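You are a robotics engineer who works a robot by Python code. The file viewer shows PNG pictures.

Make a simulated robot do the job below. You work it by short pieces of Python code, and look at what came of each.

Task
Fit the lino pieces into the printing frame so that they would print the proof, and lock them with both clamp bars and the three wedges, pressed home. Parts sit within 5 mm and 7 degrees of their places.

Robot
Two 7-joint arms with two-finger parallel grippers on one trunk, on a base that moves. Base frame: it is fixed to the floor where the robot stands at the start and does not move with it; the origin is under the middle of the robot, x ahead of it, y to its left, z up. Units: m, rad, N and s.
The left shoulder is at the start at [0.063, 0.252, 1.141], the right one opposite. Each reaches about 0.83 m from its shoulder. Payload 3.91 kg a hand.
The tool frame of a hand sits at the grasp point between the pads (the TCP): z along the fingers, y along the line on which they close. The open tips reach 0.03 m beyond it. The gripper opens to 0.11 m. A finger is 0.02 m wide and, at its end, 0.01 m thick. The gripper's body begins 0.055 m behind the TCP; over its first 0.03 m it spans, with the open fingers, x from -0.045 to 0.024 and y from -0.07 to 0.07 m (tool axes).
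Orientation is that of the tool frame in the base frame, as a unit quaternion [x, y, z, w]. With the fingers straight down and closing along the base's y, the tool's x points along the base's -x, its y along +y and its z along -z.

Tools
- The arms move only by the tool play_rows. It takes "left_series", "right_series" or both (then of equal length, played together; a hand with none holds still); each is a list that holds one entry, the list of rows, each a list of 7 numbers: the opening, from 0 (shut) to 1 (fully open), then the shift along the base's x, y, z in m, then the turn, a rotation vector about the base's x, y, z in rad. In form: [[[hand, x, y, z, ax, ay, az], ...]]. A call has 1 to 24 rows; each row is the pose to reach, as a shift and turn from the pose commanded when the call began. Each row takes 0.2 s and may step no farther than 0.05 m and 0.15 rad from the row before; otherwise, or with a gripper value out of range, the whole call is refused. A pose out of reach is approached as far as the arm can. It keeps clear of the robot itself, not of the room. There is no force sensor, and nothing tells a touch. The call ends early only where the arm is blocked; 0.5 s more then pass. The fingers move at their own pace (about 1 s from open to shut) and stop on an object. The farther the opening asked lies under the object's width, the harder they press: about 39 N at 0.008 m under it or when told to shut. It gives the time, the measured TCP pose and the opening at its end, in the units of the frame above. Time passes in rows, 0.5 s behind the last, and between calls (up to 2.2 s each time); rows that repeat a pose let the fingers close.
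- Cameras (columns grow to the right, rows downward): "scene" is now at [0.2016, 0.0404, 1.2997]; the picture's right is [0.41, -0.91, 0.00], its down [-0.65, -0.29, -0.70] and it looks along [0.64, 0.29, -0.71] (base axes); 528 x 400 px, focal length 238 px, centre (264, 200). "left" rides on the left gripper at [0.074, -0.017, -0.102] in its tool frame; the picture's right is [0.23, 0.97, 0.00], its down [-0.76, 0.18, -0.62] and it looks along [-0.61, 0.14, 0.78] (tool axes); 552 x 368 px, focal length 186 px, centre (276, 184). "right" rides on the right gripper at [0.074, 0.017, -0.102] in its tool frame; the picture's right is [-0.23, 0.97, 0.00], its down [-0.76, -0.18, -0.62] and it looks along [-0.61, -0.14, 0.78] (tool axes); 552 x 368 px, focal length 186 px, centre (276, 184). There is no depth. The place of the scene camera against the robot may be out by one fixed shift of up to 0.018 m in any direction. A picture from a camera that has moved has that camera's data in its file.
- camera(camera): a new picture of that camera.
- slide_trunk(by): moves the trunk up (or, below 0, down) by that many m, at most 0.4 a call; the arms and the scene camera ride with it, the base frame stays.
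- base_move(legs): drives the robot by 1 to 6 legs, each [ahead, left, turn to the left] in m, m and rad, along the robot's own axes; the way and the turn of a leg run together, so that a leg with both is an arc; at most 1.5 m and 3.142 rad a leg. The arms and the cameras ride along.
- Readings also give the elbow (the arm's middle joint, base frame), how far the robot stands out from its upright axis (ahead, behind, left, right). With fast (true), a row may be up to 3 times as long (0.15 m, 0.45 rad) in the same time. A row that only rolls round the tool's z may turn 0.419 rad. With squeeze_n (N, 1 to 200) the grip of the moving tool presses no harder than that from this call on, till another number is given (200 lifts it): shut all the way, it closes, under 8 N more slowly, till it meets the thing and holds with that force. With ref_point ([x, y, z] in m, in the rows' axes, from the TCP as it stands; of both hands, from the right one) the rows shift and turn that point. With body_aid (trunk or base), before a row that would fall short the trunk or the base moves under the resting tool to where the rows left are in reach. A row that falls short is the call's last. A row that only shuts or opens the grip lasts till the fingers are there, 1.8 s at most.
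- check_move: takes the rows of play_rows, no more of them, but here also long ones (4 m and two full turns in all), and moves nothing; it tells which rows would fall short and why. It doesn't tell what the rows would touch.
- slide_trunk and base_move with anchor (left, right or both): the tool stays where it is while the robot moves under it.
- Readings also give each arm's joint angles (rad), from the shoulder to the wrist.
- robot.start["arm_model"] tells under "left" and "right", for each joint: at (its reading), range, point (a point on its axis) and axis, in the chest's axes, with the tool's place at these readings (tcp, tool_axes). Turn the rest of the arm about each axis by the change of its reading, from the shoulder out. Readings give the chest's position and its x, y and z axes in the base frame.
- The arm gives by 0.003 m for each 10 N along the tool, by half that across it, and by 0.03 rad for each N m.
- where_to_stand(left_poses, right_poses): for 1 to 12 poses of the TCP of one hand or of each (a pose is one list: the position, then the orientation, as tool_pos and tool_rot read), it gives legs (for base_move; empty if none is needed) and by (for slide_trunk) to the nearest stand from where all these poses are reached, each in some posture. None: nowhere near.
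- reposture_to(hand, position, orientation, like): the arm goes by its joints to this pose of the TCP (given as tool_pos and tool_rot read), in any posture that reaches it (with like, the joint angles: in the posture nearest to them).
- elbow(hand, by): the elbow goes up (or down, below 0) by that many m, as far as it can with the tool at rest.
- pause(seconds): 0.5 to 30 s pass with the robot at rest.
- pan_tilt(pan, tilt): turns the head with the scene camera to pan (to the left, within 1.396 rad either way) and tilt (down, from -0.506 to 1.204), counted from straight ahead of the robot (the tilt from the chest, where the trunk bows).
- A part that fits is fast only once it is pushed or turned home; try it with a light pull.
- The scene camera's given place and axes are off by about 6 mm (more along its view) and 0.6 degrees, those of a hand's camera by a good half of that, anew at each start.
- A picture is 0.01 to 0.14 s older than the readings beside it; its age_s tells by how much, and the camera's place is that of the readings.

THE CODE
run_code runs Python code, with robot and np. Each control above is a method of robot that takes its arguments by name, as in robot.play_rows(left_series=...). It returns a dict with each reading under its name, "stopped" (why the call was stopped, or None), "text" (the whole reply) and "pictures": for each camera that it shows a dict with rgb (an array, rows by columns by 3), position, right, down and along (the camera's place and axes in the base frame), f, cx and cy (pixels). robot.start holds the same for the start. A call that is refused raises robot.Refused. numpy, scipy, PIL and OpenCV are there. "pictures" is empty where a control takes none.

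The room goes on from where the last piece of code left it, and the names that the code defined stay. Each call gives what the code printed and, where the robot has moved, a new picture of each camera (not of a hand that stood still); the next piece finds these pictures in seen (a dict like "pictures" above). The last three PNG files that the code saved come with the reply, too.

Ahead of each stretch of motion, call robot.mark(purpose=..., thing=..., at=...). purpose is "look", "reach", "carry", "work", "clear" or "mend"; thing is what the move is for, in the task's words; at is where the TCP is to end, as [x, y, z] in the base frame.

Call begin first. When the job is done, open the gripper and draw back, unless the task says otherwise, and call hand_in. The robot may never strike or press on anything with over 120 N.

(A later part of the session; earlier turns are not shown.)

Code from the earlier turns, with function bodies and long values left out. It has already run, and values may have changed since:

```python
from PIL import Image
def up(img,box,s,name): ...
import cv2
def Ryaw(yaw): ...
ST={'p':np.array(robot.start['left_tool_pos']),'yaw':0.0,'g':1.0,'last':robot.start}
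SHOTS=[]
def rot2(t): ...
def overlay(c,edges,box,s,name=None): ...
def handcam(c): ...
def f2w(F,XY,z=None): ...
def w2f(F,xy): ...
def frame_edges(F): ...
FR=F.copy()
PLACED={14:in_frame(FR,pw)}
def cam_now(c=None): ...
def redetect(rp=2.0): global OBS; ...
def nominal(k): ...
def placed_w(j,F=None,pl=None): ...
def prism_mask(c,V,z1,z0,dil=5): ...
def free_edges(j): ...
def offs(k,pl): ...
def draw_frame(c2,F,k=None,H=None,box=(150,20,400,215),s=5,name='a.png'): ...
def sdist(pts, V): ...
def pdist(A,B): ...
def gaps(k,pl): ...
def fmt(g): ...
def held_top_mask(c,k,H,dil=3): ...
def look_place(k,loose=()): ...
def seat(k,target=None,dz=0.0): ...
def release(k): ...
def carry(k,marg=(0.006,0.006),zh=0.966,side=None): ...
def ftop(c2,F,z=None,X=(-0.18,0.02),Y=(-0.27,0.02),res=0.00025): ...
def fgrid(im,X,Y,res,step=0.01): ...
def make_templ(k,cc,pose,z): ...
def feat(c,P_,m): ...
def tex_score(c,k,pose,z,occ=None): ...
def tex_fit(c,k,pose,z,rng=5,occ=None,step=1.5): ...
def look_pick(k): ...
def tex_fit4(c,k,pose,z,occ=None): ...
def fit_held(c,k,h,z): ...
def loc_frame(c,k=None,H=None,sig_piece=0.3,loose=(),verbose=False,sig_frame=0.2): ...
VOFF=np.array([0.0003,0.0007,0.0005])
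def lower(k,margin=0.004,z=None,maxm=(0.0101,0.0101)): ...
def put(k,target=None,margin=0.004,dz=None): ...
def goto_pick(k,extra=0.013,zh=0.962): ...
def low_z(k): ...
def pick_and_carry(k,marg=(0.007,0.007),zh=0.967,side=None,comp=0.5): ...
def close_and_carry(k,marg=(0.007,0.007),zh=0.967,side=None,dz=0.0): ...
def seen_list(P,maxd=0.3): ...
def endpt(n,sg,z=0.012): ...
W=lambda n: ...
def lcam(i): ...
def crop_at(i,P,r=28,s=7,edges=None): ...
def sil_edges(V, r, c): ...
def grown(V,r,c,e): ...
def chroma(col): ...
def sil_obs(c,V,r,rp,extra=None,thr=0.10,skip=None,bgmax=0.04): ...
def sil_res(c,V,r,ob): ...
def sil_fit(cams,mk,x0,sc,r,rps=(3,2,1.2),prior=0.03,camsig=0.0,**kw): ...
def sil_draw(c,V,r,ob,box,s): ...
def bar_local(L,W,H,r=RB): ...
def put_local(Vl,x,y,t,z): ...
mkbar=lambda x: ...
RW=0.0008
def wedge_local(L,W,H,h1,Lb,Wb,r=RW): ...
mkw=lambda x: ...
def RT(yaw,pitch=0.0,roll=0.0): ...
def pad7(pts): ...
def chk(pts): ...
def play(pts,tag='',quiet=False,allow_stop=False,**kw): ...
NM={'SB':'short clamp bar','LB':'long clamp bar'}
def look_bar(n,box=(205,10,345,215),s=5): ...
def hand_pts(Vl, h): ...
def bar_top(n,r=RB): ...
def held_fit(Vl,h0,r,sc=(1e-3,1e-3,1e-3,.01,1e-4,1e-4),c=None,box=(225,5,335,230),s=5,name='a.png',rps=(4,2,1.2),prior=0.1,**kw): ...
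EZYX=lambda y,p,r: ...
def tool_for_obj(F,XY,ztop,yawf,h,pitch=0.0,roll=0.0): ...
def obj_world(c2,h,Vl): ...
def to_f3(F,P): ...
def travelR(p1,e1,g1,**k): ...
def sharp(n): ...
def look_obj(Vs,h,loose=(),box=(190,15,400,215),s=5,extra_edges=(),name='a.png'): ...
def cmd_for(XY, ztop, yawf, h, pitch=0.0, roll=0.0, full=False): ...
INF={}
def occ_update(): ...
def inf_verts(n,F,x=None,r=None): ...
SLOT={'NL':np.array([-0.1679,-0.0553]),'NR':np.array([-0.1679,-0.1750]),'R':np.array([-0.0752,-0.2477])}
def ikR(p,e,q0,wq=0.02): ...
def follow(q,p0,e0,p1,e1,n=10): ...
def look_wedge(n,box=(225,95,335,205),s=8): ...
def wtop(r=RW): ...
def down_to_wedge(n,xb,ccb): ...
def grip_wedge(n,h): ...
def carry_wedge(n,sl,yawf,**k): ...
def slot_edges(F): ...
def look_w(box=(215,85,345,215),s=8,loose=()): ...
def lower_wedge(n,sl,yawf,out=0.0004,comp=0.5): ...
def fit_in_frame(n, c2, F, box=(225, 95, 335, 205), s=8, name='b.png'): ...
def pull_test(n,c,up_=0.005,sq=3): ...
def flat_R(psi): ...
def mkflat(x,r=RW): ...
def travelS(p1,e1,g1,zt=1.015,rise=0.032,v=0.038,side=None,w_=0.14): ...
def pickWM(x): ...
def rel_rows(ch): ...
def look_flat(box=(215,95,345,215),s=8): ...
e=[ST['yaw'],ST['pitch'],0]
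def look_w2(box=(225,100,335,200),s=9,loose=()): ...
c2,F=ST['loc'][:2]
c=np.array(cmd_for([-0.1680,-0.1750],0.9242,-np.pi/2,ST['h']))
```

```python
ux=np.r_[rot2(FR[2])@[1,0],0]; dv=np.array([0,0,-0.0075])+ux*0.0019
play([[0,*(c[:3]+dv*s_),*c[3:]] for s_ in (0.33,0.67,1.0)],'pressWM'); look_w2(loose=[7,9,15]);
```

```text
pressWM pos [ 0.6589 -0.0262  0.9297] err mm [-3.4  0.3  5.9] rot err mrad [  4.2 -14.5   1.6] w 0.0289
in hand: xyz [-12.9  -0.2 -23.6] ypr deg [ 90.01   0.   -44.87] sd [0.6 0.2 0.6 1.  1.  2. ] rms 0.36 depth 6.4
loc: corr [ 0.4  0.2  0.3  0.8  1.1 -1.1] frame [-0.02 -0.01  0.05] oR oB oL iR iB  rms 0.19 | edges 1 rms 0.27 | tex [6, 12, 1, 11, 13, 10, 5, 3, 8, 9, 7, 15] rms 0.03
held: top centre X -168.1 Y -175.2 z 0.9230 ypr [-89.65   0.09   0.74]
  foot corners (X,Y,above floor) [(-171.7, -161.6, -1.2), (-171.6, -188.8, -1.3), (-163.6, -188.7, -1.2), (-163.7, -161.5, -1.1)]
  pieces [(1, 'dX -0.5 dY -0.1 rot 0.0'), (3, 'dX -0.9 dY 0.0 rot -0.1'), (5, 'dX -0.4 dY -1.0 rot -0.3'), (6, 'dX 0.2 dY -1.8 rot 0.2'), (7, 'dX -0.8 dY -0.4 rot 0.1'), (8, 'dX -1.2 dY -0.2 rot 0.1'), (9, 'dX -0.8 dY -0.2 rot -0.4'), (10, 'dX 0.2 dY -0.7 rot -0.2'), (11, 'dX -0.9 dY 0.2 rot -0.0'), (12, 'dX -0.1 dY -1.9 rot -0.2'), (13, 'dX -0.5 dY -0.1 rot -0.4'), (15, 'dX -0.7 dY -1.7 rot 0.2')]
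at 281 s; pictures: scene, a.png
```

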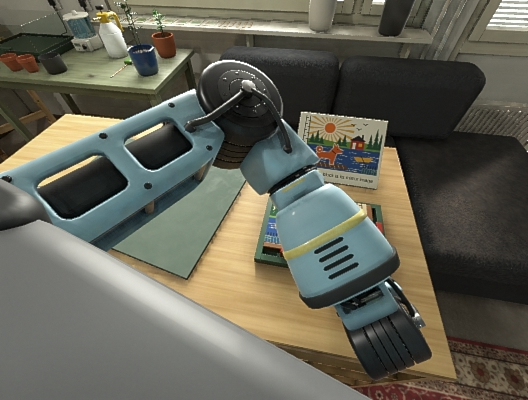

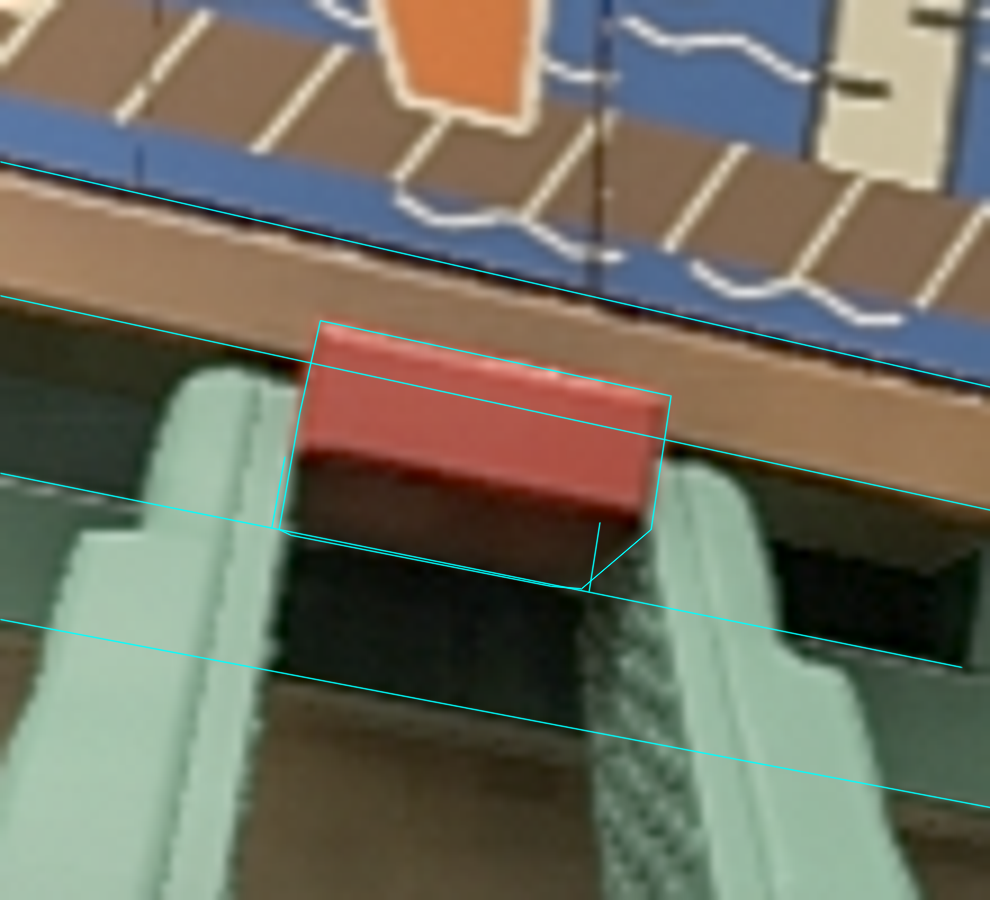

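```python
play([[0,*(c[:3]+dv*s_),*c[3:]] for s_ in (0.5,0.0,-0.2,-0.36)],'pullWM'); look_w2(loose=[7,9,15]);
for s in SHOTS[-3:]: print(s['tag'],'z %.4f cmd %.4f'%(cam_now(s)['TP'][2],s['cp'][2]))
```

```text
pullWM pos [ 0.6591 -0.0263  0.9335] err mm [-0.7  0.8 -0.5] rot err mrad [-1.3 -1.7 -0.1] w 0.0289
in hand: xyz [-12.7  -0.1 -23.4] ypr deg [ 90.01   0.   -44.87] sd [0.4 0.2 0.6 1.  1.  2. ] rms 0.28 depth 6.6
loc: corr [ 0.6  0.4 -0.5  1.   0.3 -0.5] frame [-0.03 -0.02  0.02] oR oB oL iR iB  rms 0.19 | edges 1 rms 0.23 | tex [6, 12, 1, 11, 13, 10, 5, 3, 8, 9, 7, 15] rms 0.02
held: top centre X -168.7 Y -174.5 z 0.9260 ypr [-8.972e+01  3.000e-02  7.000e-02]
  foot corners (X,Y,above floor) [(-172.8, -160.9, 1.8), (-172.6, -188.1, 1.8), (-164.6, -188.1, 1.8), (-164.8, -160.9, 1.8)]
  pieces [(1, 'dX -0.5 dY -0.0 rot 0.0'), (3, 'dX -0.9 dY 0.1 rot -0.2'), (5, 'dX -0.3 dY -0.9 rot -0.3'), (6, 'dX 0.2 dY -1.8 rot 0.2'), (7, 'dX -0.8 dY -0.4 rot 0.2'), (8, 'dX -1.2 dY -0.1 rot 0.0'), (9, 'dX -0.8 dY -0.2 rot -0.4'), (10, 'dX 0.2 dY -0.6 rot -0.2'), (11, 'dX -0.8 dY 0.2 rot -0.1'), (12, 'dX -0.0 dY -1.9 rot -0.2'), (13, 'dX -0.5 dY -0.1 rot -0.4'), (15, 'dX -0.7 dY -1.7 rot 0.1')]
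inWM z 0.9308 cmd 0.9313
pressWM z 0.9296 cmd 0.9238
pullWM z 0.9337 cmd 0.9340
at 283 s; pictures: scene, left, a.png
```

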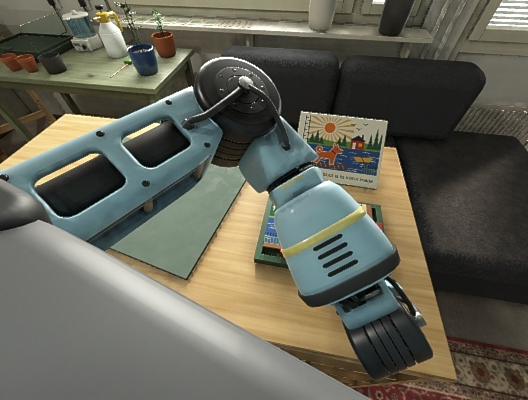

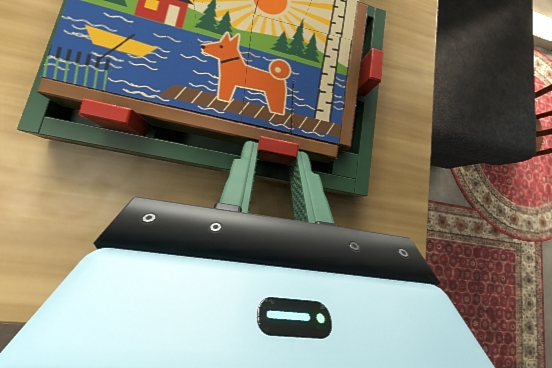

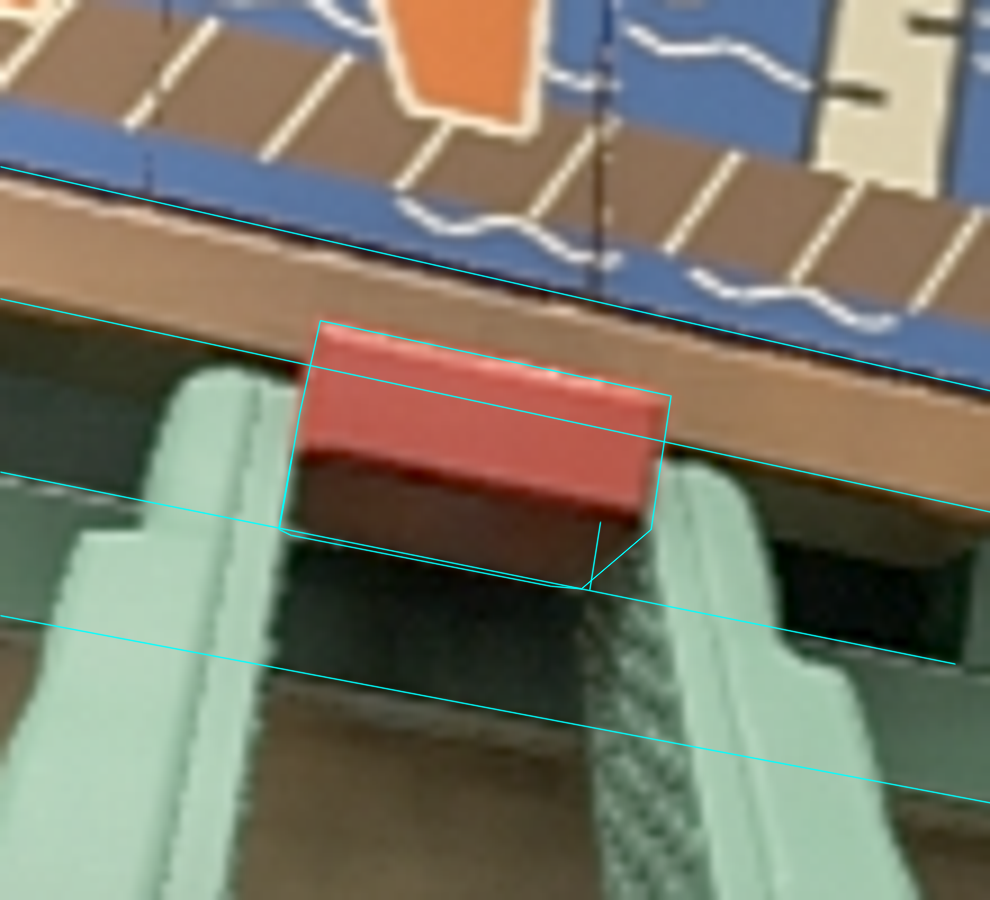

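```python
robot.mark(purpose="work",thing=NM['WM'],at=(c[:3]+[0,0,0.025]).tolist())
play([[0,c[0],c[1],c[2]+dz,*c[3:]] for dz in (0.009,0.018,0.025)],'liftWM'); look_w2(loose=[7,9,15]);
```

```text
liftWM pos [ 0.6587 -0.0263  0.9558] err mm [-1.8  0.7 -0.5] rot err mrad [ 0.6 -1.5  0.7] w 0.0289
in hand: xyz [-13.8  -0.1 -23.2] ypr deg [ 90.01   0.   -46.54] sd [0.4 0.2 1.  1.  1.  7.7] rms 0.44 depth 6.8
loc: corr [ 0.4 -0.   0.   0.6 -0.1 -0.8] frame [-0.02  0.    0.03] oR oB oL iR iB  rms 0.20 | edges 4 rms 0.20 | tex [4, 6, 12, 1, 11, 13, 10, 5, 3, 8, 9, 7, 15] rms 0.03
held: top centre X -169.2 Y -174.7 z 0.9486 ypr [-8.97e+01  6.00e-02  7.00e-02]
  foot corners (X,Y,above floor) [(-173.2, -161.1, 24.5), (-173.1, -188.3, 24.4), (-165.1, -188.3, 24.4), (-165.2, -161.1, 24.5)]
  pieces [(1, 'dX -0.5 dY 0.1 rot 0.0'), (3, 'dX -1.0 dY 0.1 rot -0.0'), (4, 'dX -0.3 dY -1.1 rot -1.0'), (5, 'dX -0.3 dY -0.9 rot -0.3'), (6, 'dX 0.2 dY -1.7 rot 0.2'), (7, 'dX -0.8 dY -0.4 rot 0.1'), (8, 'dX -1.2 dY -0.1 rot 0.1'), (9, 'dX -0.8 dY -0.1 rot -0.5'), (10, 'dX 0.2 dY -0.6 rot -0.2'), (11, 'dX -0.8 dY 0.2 rot -0.0'), (12, 'dX -0.1 dY -1.8 rot -0.2'), (13, 'dX -0.5 dY -0.1 rot -0.4'), (15, 'dX -0.6 dY -1.6 rot 0.2')]
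at 284 s; pictures: scene, left, a.png
```

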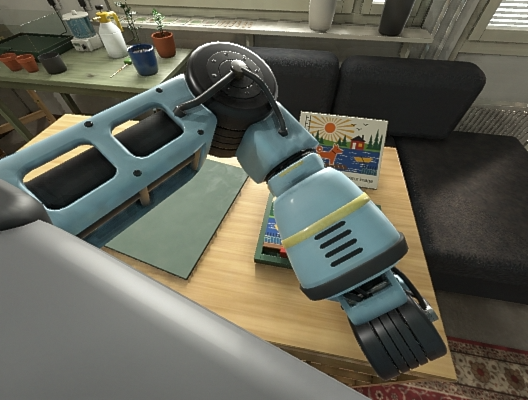

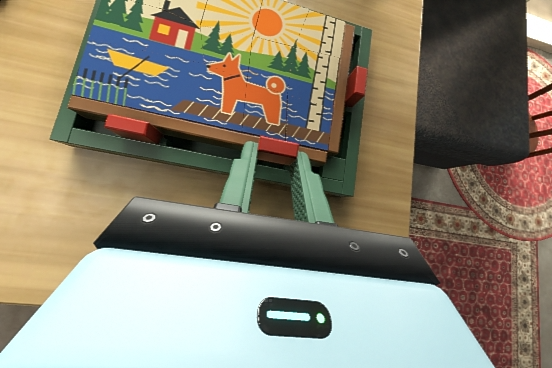

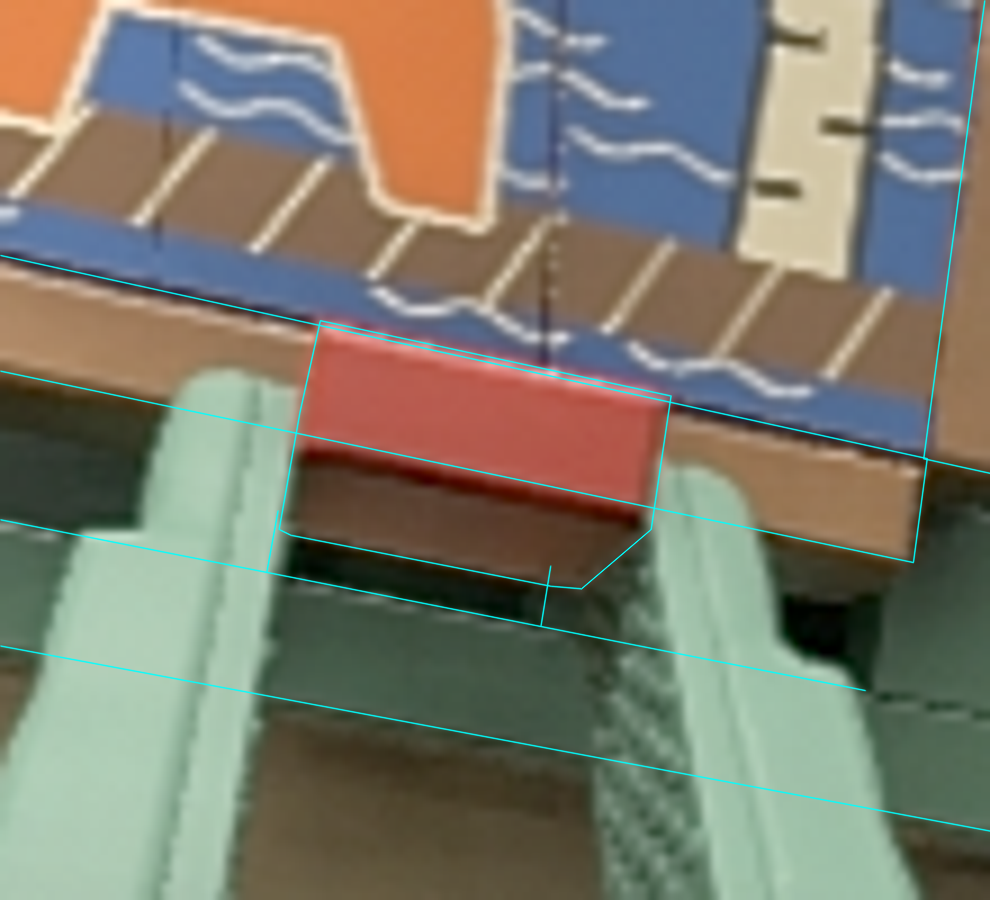

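```python
ix={s['tag']:i for i,s in enumerate(SHOTS)}
hc=handcam(SHOTS[ix['closedWM']]); ed=[]
for sy in (-1,1):
    y=sy*0.0145
    for L_,in ((0.030,),(0.033,)):
        ed.append((np.array([-0.01,y,-L_]),np.array([0.01,y,-L_])))
    ed+= [(np.array([x_,y,-0.033]),np.array([x_,y,0.0])) for x_ in (-0.01,0.01)]
a=overlay(hc,ed,(235,125,320,205),7)
hc2=handcam(SHOTS[ix['hoverWF']]); b_=overlay(hc2,ed,(235,125,320,205),7)
Image.fromarray(np.hstack([a,b_])).save('a.png')
h=ST['h']; dn=EZYX(*h[3:6]).apply([0,0,-1])
for L_ in (0.030,0.032,0.033): print(L_,'corner above the wedge foot mm',round(34-1000*(np.array([0.01,0,-L_])-h[:3])@dn,1))
c2=cam_now(SHOTS[ix['pressWM']]); up((255*(c2['rgb']/255.0)**0.55).astype(np.uint8),(235,125,320,190),12,'b.png')
```

```text
0.03 corner above the wedge foot mm 13.4
0.032 corner above the wedge foot mm 12.0
0.033 corner above the wedge foot mm 11.3
at 284 s; pictures: a.png, b.png
```

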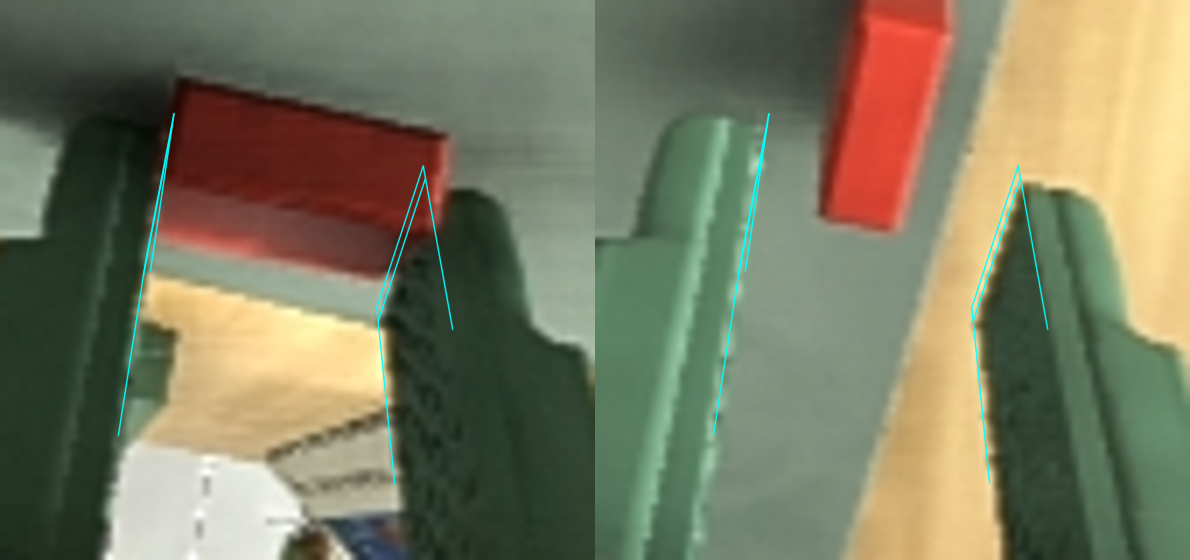

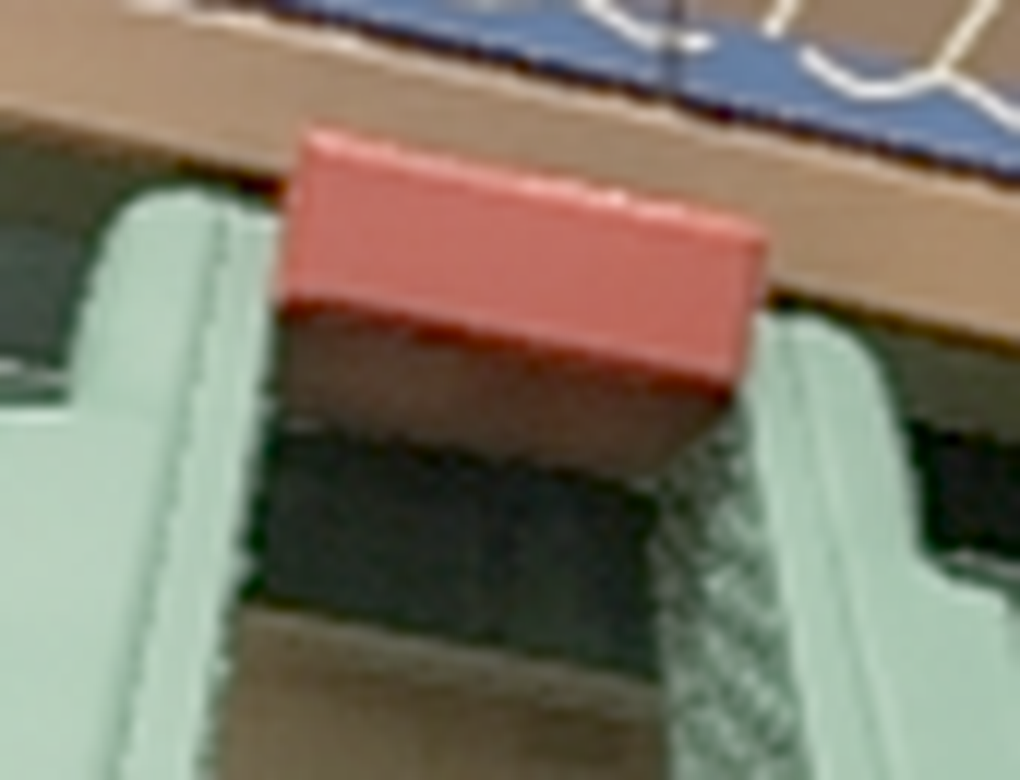

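```python
robot.mark(purpose="work",thing=NM['WM'],at=c[:3].tolist())
cc_=c.copy(); cc_[:3]+=ux*0.0002
play([[0,cc_[0],cc_[1],cc_[2]+dz,*cc_[3:]] for dz in (0.019,0.013,0.008,0.004,0.0)],'inWM2')
e=SHOTS[-1]['tp']-ST['p']; assert e[2]<0.0015 and np.hypot(e[0],e[1])<0.0025
dv=np.r_[np.array([0,0,-0.0102])+ux*0.0030,0,-0.021,0]
play([[0,*(cc_+dv*s_)] for s_ in (0.25,0.5,0.75,1.0)],'pressWM2'); look_w2(loose=[7,9,15]);
```

```text
inWM2 pos [ 0.6597 -0.027   0.933 ] err mm [-0.9 -0.1  1.7] rot err mrad [1.4 0.5 3.4] w 0.0289
Traceback (most recent call last):
  File "code159", line 4, in <module>
    e=SHOTS[-1]['tp']-ST['p']; assert e[2]<0.0015 and np.hypot(e[0],e[1])<0.0025
                                      ^^^^^^^^^^^^^^^^^^^^^^^^^^^^^^^^^^^^^^^^^^
AssertionError
at 285 s; pictures: scene, left
```

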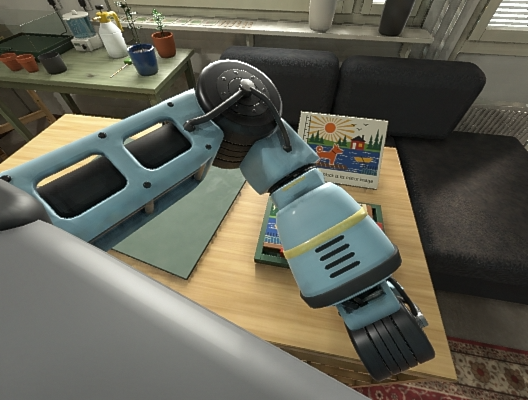

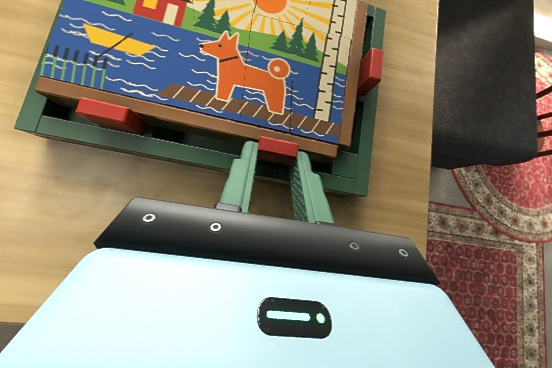

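```python
look_w2(loose=[7,9,15]);
```

```text
in hand: xyz [-12.6  -0.2 -23.2] ypr deg [ 90.     0.   -44.87] sd [0.5 0.2 0.8 1.  1.  2. ] rms 0.43 depth 6.8
loc: corr [ 0.9 -0.1 -0.4  0.6 -0.8 -0.4] frame [-0.04  0.01 -0.02] oR oB oL iR iB  rms 0.23 | edges 1 rms 0.26 | tex [6, 12, 1, 11, 13, 10, 5, 3, 8, 9, 7, 15] rms 0.02
held: top centre X -168.4 Y -175.8 z 0.9251 ypr [-89.5    0.14   0.09]
  foot corners (X,Y,above floor) [(-172.4, -162.1, 0.9), (-172.2, -189.3, 0.9), (-164.2, -189.2, 0.9), (-164.4, -162.1, 0.9)]
  pieces [(1, 'dX -0.5 dY 0.0 rot 0.1'), (3, 'dX -0.9 dY 0.2 rot 0.0'), (5, 'dX -0.3 dY -0.9 rot -0.3'), (6, 'dX 0.2 dY -1.7 rot 0.2'), (7, 'dX -0.7 dY -0.4 rot 0.2'), (8, 'dX -1.2 dY -0.1 rot 0.0'), (9, 'dX -0.8 dY -0.1 rot -0.4'), (10, 'dX 0.3 dY -0.6 rot -0.2'), (11, 'dX -0.9 dY 0.3 rot -0.1'), (12, 'dX -0.0 dY -1.8 rot -0.2'), (13, 'dX -0.4 dY -0.0 rot -0.4'), (15, 'dX -0.6 dY -1.7 rot 0.2')]
at 285 s; pictures: a.png
```

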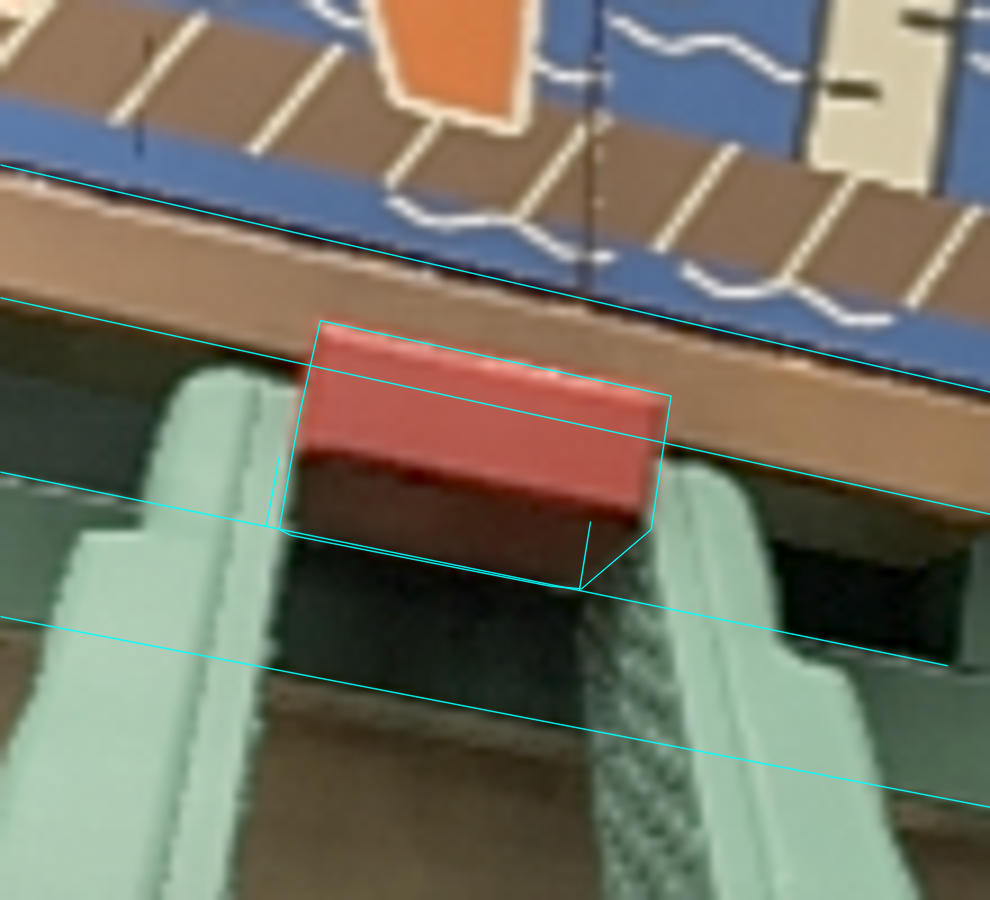

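```python
uy=np.r_[rot2(FR[2])@[0,1],0]; cc_[:3]+=uy*0.0005
dv=np.r_[np.array([0,0,-0.0100])+ux*0.0030,0,-0.020,0]
play([[0,*(cc_+dv*s_)] for s_ in (0.25,0.5,0.75,1.0)],'pressWM2'); look_w2(loose=[7,9,15]);
```

```text
pressWM2 pos [ 0.6611 -0.0271  0.9301] err mm [-2.3 -1.4  8.8] rot err mrad [  0.3 -13.3   1.2] w 0.0289
in hand: xyz [-13.   -0.2 -23.6] ypr deg [ 9.001e+01  1.000e-02 -4.487e+01] sd [0.6 0.2 0.6 1.  1.  2. ] rms 0.39 depth 6.4
loc: corr [-0.   0.4  0.4  1.7 -1.1 -0.2] frame [ 0.   -0.02  0.03] oR oB oL iR iB  rms 0.24 | edges 1 rms 0.13 | tex [6, 12, 11, 13, 10, 5, 3, 8, 9, 7, 15] rms 0.02
held: top centre X -167.7 Y -175.3 z 0.9232 ypr [-8.955e+01 -6.000e-02 -3.000e-01]
  foot corners (X,Y,above floor) [(-172.0, -161.8, -1.0), (-171.8, -189.0, -1.0), (-163.8, -188.9, -1.0), (-164.0, -161.7, -1.0)]
  pieces [(3, 'dX -0.9 dY 0.2 rot -0.1'), (5, 'dX -0.2 dY -0.8 rot -0.3'), (6, 'dX 0.2 dY -1.7 rot 0.2'), (7, 'dX -0.7 dY -0.2 rot 0.2'), (8, 'dX -1.2 dY 0.0 rot 0.0'), (9, 'dX -0.8 dY 0.0 rot -0.5'), (10, 'dX 0.3 dY -0.5 rot -0.2'), (11, 'dX -0.8 dY 0.3 rot -0.0'), (12, 'dX -0.0 dY -1.7 rot -0.2'), (13, 'dX -0.5 dY 0.0 rot -0.4'), (15, 'dX -0.6 dY -1.5 rot 0.2')]
at 286 s; pictures: scene, a.png
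```

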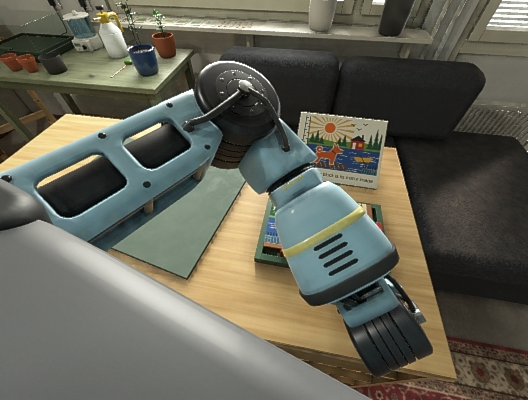

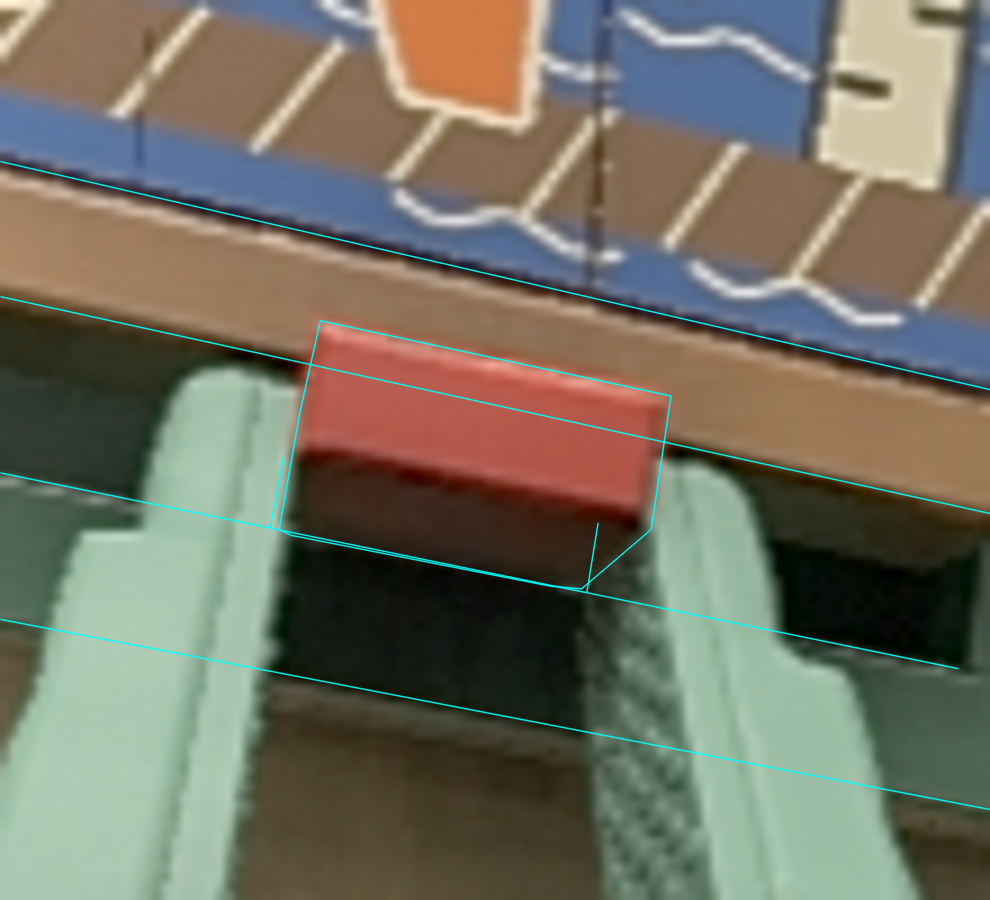

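```python
up_v=np.r_[np.array([0,0,0.0014])-ux*0.0004,0,0,0]
play([[0,*(cc_+dv*0.55)],[0,*(cc_+dv*0.15)],[0,*(cc_+up_v*0.4)],[0,*(cc_+up_v)]],'pullWM2'); look_w2(loose=[7,9,15]);
for s in SHOTS[-3:]: print(s['tag'],'z %.4f cmd %.4f'%(cam_now(s)['TP'][2],s['cp'][2]))
ix={s['tag']:i for i,s in enumerate(SHOTS)}
def scale_between(t0,t1):
    # how far the camera rose, from the growth of the print in the picture
    a,b=[cv2.cvtColor(SHOTS[ix[t]]['rgb'],cv2.COLOR_RGB2GRAY).astype(np.float32) for t in (t0,t1)]
    m=np.zeros(a.shape,np.uint8); cv2.fillPoly(m,[np.array([[70,5],[340,10],[328,128],[50,72]])],1)
    Hm=np.eye(3,dtype=np.float32); _,Hm=cv2.findTransformECC(a,b,Hm,cv2.MOTION_HOMOGRAPHY,(3,200,1e-7),m,3)
    P=np.array([[[260,110],[300,118],[280,80]]],np.float32); Q=cv2.perspectiveTransform(P,Hm)[0]; P=P[0]
    ar=lambda T:abs((T[1]-T[0])[0]*(T[2]-T[0])[1]-(T[1]-T[0])[1]*(T[2]-T[0])[0])
    return round(float((np.sqrt(ar(P)/ar(Q))-1)*145),2)
print('rise mm: first try',scale_between('pressWM','pullWM'),' now',scale_between('pressWM2','pullWM2'),' press vs press',scale_between('pressWM','pressWM2'))
```

```text
pullWM2 pos [ 0.6595 -0.0265  0.9319] err mm [-0.6  0.  -0.8] rot err mrad [-1.3 -1.7 -0.1] w 0.0289
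in hand: xyz [-12.9  -0.1 -23.6] ypr deg [ 9.001e+01  1.000e-02 -4.487e+01] sd [0.3 0.2 0.5 1.  1.  2. ] rms 0.32 depth 6.4
loc: corr [ 0.5  0.7  0.7  1.1  0.7 -0.1] frame [-0.02 -0.03  0.  ] oR oB oL iR iB  rms 0.16 | edges 1 rms 0.14 | tex [6, 12, 1, 11, 13, 10, 5, 3, 8, 9, 7, 15] rms 0.02
held: top centre X -167.9 Y -173.9 z 0.9256 ypr [-8.967e+01  1.000e-02  1.000e-01]
  foot corners (X,Y,above floor) [(-171.9, -160.3, 1.4), (-171.8, -187.5, 1.4), (-163.8, -187.5, 1.4), (-163.9, -160.3, 1.4)]
  pieces [(1, 'dX -0.5 dY 0.1 rot 0.1'), (3, 'dX -0.9 dY 0.2 rot -0.1'), (5, 'dX -0.2 dY -0.8 rot -0.3'), (6, 'dX 0.3 dY -1.7 rot 0.2'), (7, 'dX -0.8 dY -0.2 rot 0.2'), (8, 'dX -1.2 dY 0.0 rot 0.1'), (9, 'dX -0.8 dY -0.0 rot -0.4'), (10, 'dX 0.3 dY -0.5 rot -0.2'), (11, 'dX -0.8 dY 0.4 rot -0.0'), (12, 'dX 0.1 dY -1.7 rot -0.3'), (13, 'dX -0.4 dY 0.1 rot -0.4'), (15, 'dX -0.6 dY -1.5 rot 0.1')]
inWM2 z 0.9326 cmd 0.9313
pressWM2 z 0.9302 cmd 0.9213
pullWM2 z 0.9320 cmd 0.9327
rise mm: first try 1.67  now 2.89  press vs press -1.42
at 287 s; pictures: scene, a.png
```

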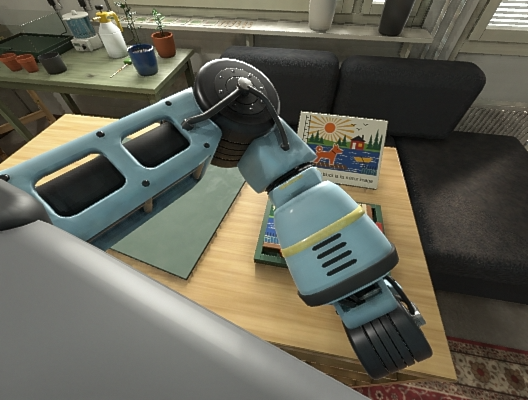

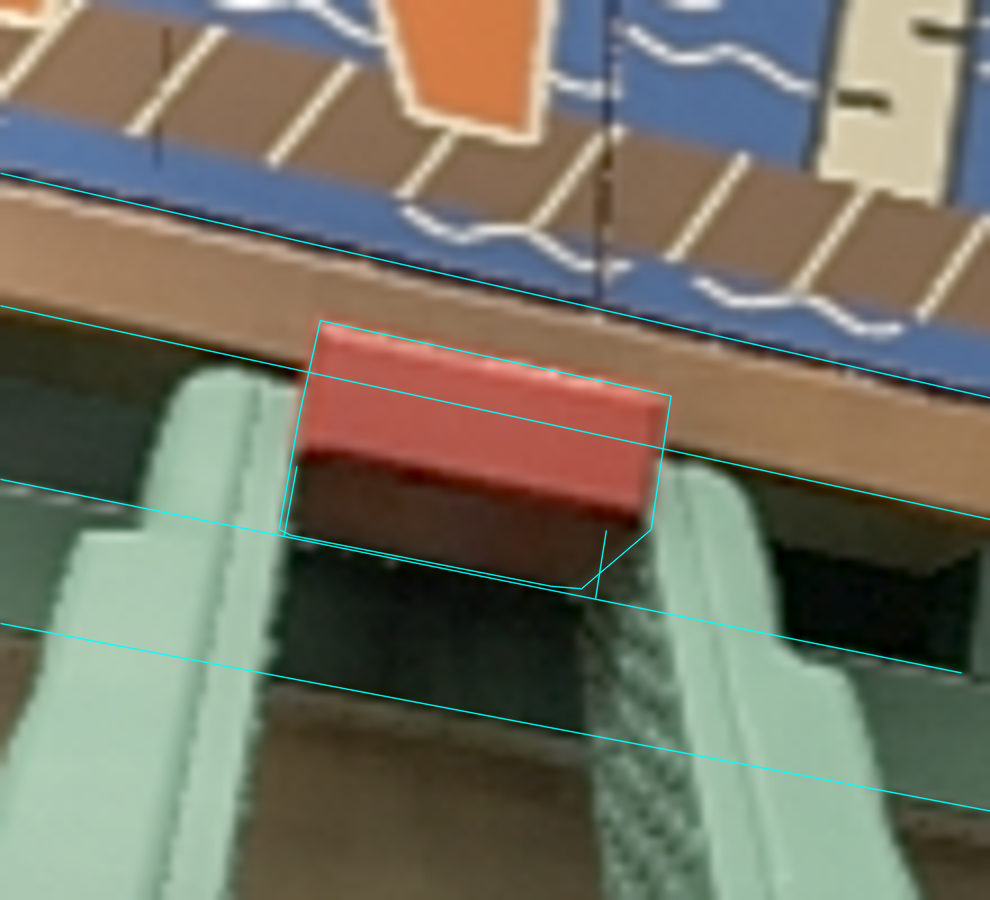

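```python
robot.mark(purpose="mend",thing=NM['WM'],at=[*map(float,f2w(FR,SLOT['NR'])),0.9457])
e0=np.array([ST['yaw'],ST['pitch'],ST['roll']]); e1=np.array([FR[2]-np.pi,0,0])
tip0=ST['p']+RT(*e0).apply([0,0,0.03]); tip1=np.r_[f2w(FR,SLOT['NR']+[-0.0005,0]),0.9242-0.0080]-VOFF
go=0.046/0.11
ss=[0.03,0.12,0.26,0.41,0.56,0.71,0.85,0.95,1.0,1.0]; lift=[0.004,0.008,0.010,0.011,0.011,0.011,0.010,0.007,0.003,0.0]
rows=[[go,*(tip0+(tip1-tip0)*s+[0,0,l]-RT(*(e0+(e1-e0)*s)).apply([0,0,0.03])),*(e0+(e1-e0)*s)] for s,l in zip(ss,lift)]
print(np.round(rows,3)); print(chk(rows))
play([[go,*ST['p'],*e0]],'openWM',quiet=True)
play(rows,'atWM2'); print(ST['r']['left_joint angles'])
INF['WM']=np.array([-0.1682,-0.1750,-np.pi/2,0]); occ_update()
c2,F,PL,seenj=loc_frame(SHOTS[-1]); PLACED.update(PL); ST['loc']=(c2,F,None,None)
xw=fit_in_frame('WM',c2,F,box=(220,105,340,205),name='a.png'); print('TCP in frame',np.round(to_f3(F,c2['TP'][None])[0]*1000,1))
```

```text
[[ 0.418  0.661 -0.026  0.937 -2.875  0.76  -0.   ]
 [ 0.418  0.663 -0.026  0.943 -2.876  0.689 -0.   ]
 [ 0.418  0.666 -0.025  0.948 -2.877  0.579 -0.   ]
 [ 0.418  0.669 -0.024  0.951 -2.878  0.462 -0.   ]
 [ 0.418  0.673 -0.023  0.953 -2.879  0.345 -0.   ]
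 [ 0.418  0.677 -0.022  0.955 -2.88   0.227 -0.   ]
 [ 0.418  0.681 -0.022  0.955 -2.88   0.117 -0.   ]
 [ 0.418  0.684 -0.021  0.952 -2.881  0.039 -0.   ]
 [ 0.418  0.685 -0.021  0.949 -2.881  0.     0.   ]
 [ 0.418  0.685 -0.021  0.946 -2.881  0.     0.   ]]
every row is in reach
atWM2 pos [ 0.6836 -0.0194  0.9468] err mm [-1.3  1.2  1.1] rot err mrad [-2.  -0.3  0.5] w 0.0457
[1.819, 0.175, -1.758, 1.698, 1.499, -1.381, -1.346]
loc: corr [ 2.   0.1 -0.1 -0.9  0.2 -0.8] frame [-0.06 -0.   -0.01] oR oB iR iB  rms 0.17 | edges 0 rms 0.00 | tex [10, 5, 3, 8, 9, 7, 15] rms 0.02
WM [-167.7 -175. ] yaw -90.0 dz 0.6 sd [0.6 0.2 4.5 0.9] rms 0.35
TCP in frame [-166.8 -175.   946.8]
at 290 s; pictures: scene, left, a.png
```

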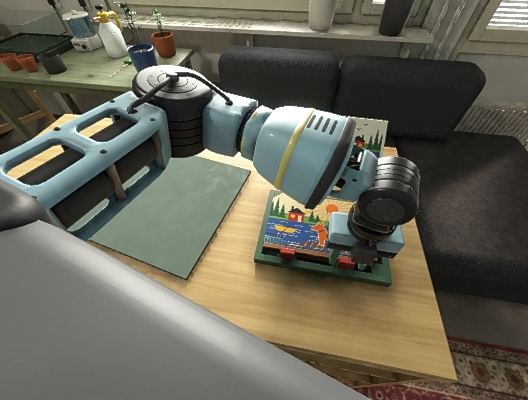

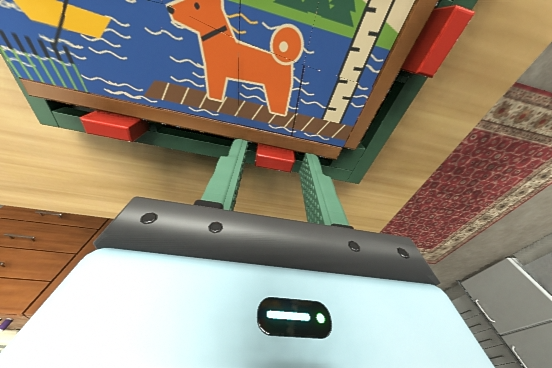

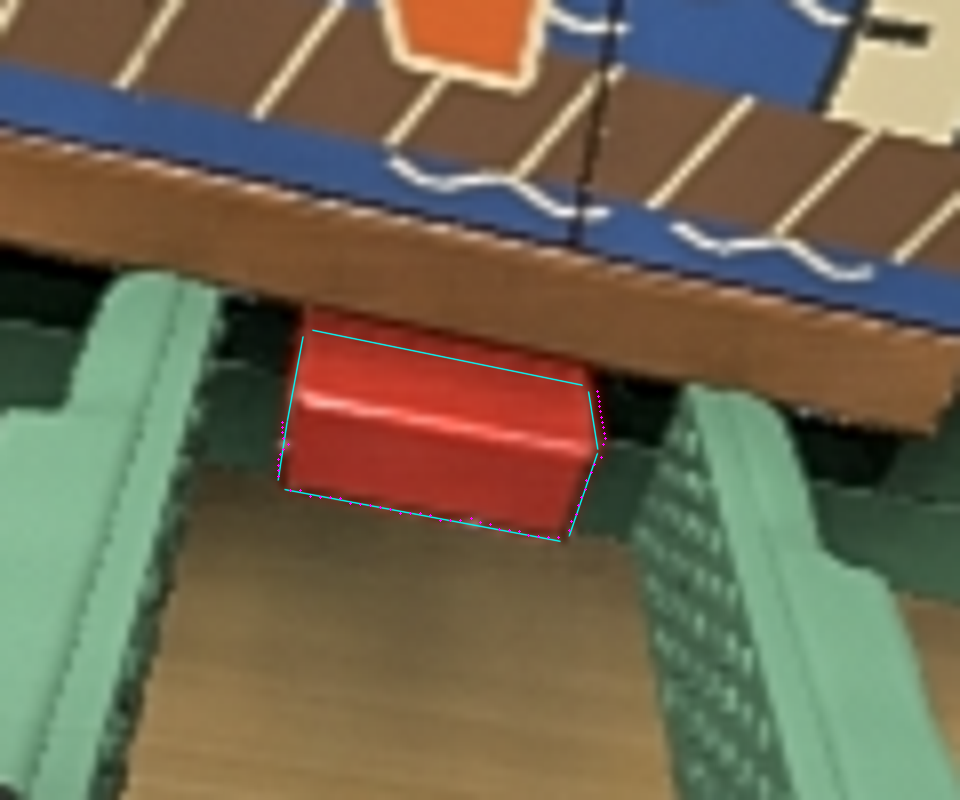

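```python
p=ST['p']-ux*0.0011+[0,0,-0.0006]; e=[ST['yaw'],0,0]
play([[0.038/0.11,*p,*e],[0,*p,*e]],'closedWM2',squeeze_n=35)
c2,F,PL,seenj=loc_frame(SHOTS[-1]); xw=fit_in_frame('WM',c2,F,box=(220,105,340,205),name='b.png')
Rt=c2['TR']*Ryaw(0).inv(); top_w=np.r_[f2w(F,np.array([-0.1680,-0.1750])),0.9242]
h=np.r_[Rt.inv().apply(top_w-c2['TP']),np.pi/2,0,0]; print('in hand',np.round(h[:3]*1000,1)); h[1]=0; ST['h']=h
cg=np.r_[ST['p'],e]; del INF['WM']; occ_update()
play([[0,cg[0],cg[1],cg[2]+dz,*e] for dz in (0.004,0.013,0.026,0.036)],'liftWM2'); look_w2(box=(220,95,340,195),s=8);
```

```text
closedWM2 pos [ 0.6831 -0.019   0.9465] err mm [-0.7  1.9  1.4] rot err mrad [ 3.7  2.5 -3.7] w 0.0288
loc: corr [ 2.  -0.1 -0.2 -0.1  0.1  1. ] frame [-0.06  0.   -0.12] oR oB iR iB  rms 0.15 | edges 0 rms 0.00 | tex [10, 5, 3, 8, 9, 7, 15] rms 0.01
WM [-168.2 -175. ] yaw -89.9 dz 0.0 sd [0.4 0.4 5.  0.6] rms 0.20
in hand [ -0.1   0.2 -22.5]
liftWM2 pos [ 0.6813 -0.0218  0.9812] err mm [-2.5 -0.9  0.1] rot err mrad [ 1.7  2.2 -3.7] w 0.0288
in hand: xyz [ -1.8  -0.4 -19.7] ypr deg [9.e+01 0.e+00 4.e-02] sd [0.5 0.3 0.8 1.  1.  2.3] rms 0.35 depth 10.3
loc: corr [ 1.6  0.5 -0.8 -0.2 -0.2  0.6] frame [-0.05 -0.02 -0.08] oR oB oL iR iB  rms 0.14 | edges 1 rms 0.12 | tex [10, 5, 3, 8, 9, 7, 15] rms 0.02
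held: top centre X -169.8 Y -175.0 z 0.9582 ypr [-9.008e+01  4.000e-02 -9.000e-02]
  foot corners (X,Y,above floor) [(-173.8, -161.3, 34.0), (-173.8, -188.5, 34.0), (-165.8, -188.5, 34.0), (-165.8, -161.3, 34.0)]
  pieces [(3, 'dX -1.1 dY 0.2 rot -0.2'), (5, 'dX -0.3 dY -0.8 rot -0.2'), (7, 'dX -0.8 dY -0.3 rot 0.2'), (8, 'dX -1.3 dY -0.0 rot 0.0'), (9, 'dX -0.9 dY -0.0 rot -0.4'), (10, 'dX 0.1 dY -0.5 rot -0.2'), (15, 'dX -0.6 dY -1.5 rot 0.2')]
at 292 s; pictures: scene, left, b.png, a.png
```

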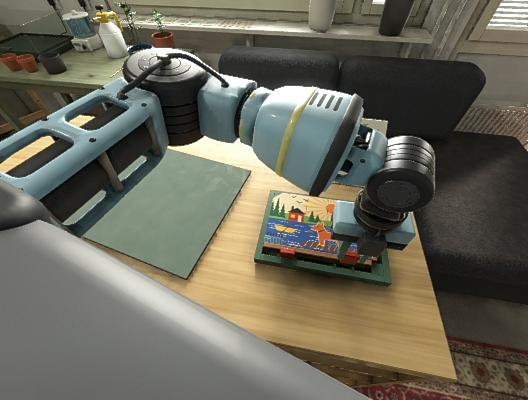

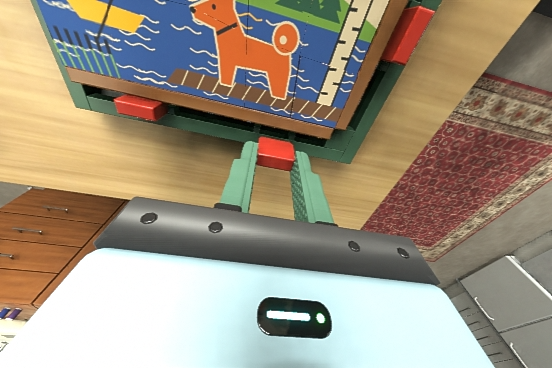

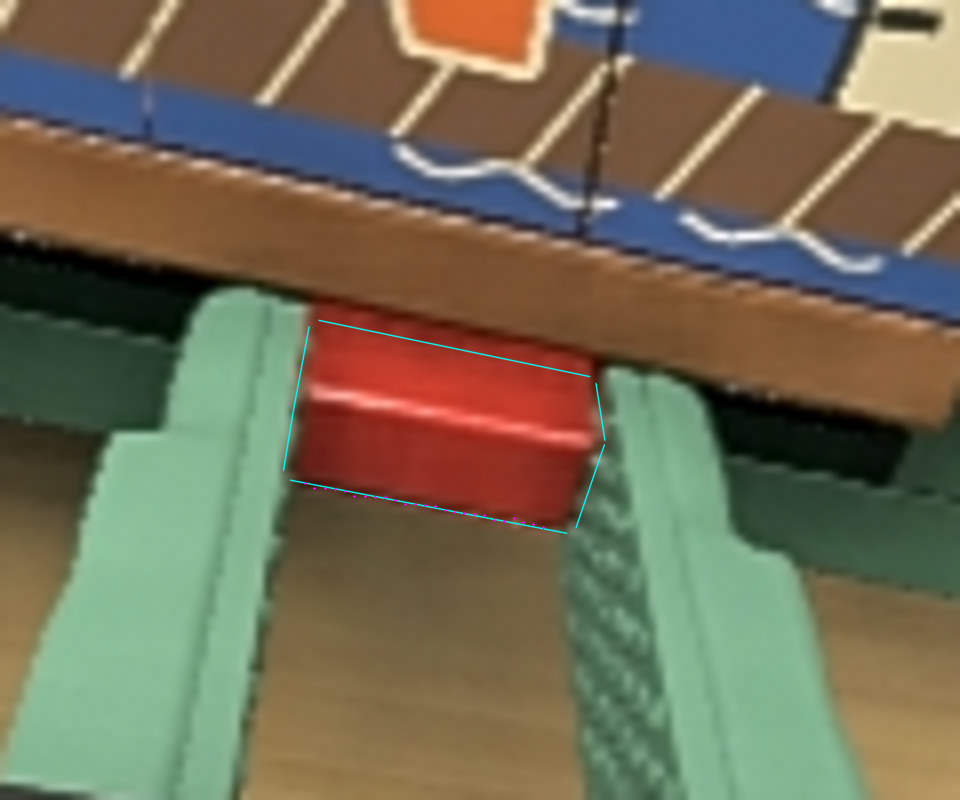

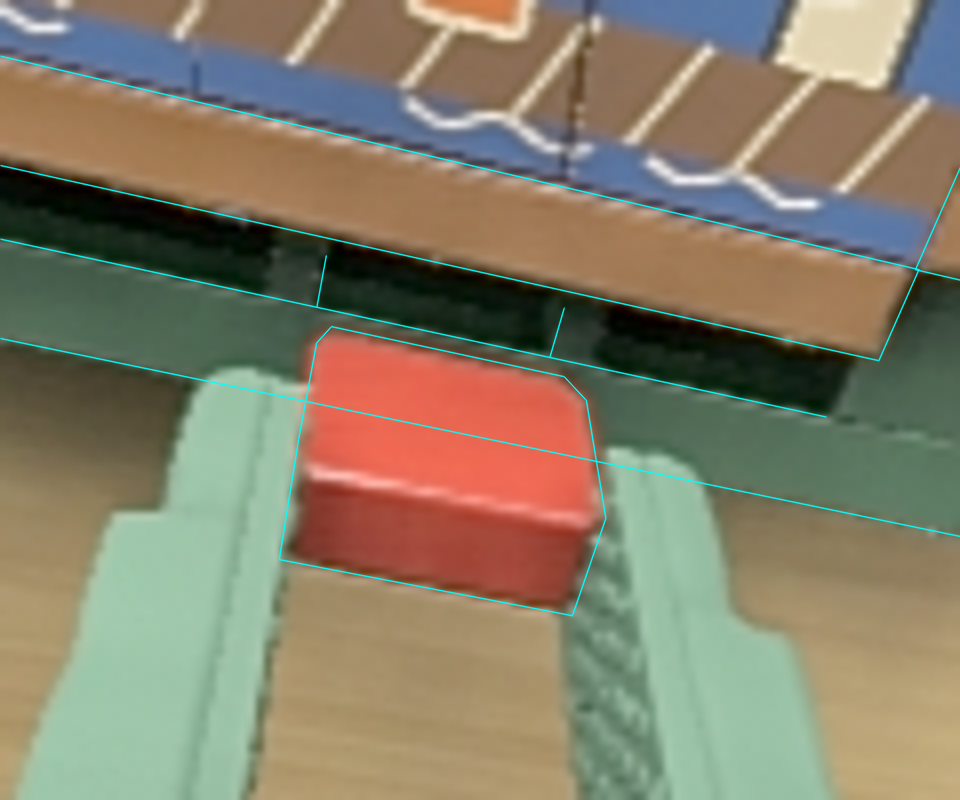

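```python
robot.mark(purpose="work",thing=NM['WM'],at=cg[:3].tolist())
b_=np.array(cmd_for([-0.1680,-0.1752],0.9364,-np.pi/2,ST['h'])); a=cg.copy(); a[2]+=0.0122; c=0.5*a+0.5*b_; print(np.round((b_-a)*1000,1))
play([[0,c[0],c[1],c[2]+dz,*c[3:]] for dz in (0.016,0.009,0.003,0)],'lowWM3'); look_w2(box=(220,95,340,195),s=8);
```

```text
[1.7 0.2 2.  1.5 0.  0. ]
lowWM3 pos [ 0.6841 -0.021   0.9584] err mm [-0.6 -0.2  0.1] rot err mrad [ 0.   0.  -2.5] w 0.0288
in hand: xyz [ -2.   -0.1 -19.4] ypr deg [9.e+01 0.e+00 1.e-02] sd [0.5 0.3 0.9 1.  1.  2. ] rms 0.44 depth 10.6
loc: corr [ 1.1  0.8 -0.5 -0.2 -0.3  0.2] frame [-0.04 -0.03 -0.04] oR oB oL iR iB  rms 0.10 | edges 1 rms 0.12 | tex [10, 5, 3, 8, 9, 7, 15] rms 0.02
held: top centre X -167.9 Y -175.2 z 0.9364 ypr [-9.008e+01  3.000e-02 -4.000e-02]
  foot corners (X,Y,above floor) [(-171.9, -161.6, 12.2), (-171.9, -188.8, 12.2), (-163.9, -188.8, 12.1), (-163.9, -161.6, 12.2)]
  pieces [(3, 'dX -1.1 dY 0.2 rot -0.2'), (5, 'dX -0.4 dY -0.8 rot -0.2'), (7, 'dX -0.8 dY -0.3 rot 0.2'), (8, 'dX -1.4 dY -0.1 rot 0.1'), (9, 'dX -0.9 dY -0.1 rot -0.4'), (10, 'dX 0.1 dY -0.5 rot -0.2'), (15, 'dX -0.6 dY -1.5 rot 0.2')]
at 293 s; pictures: scene, left, a.png
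```

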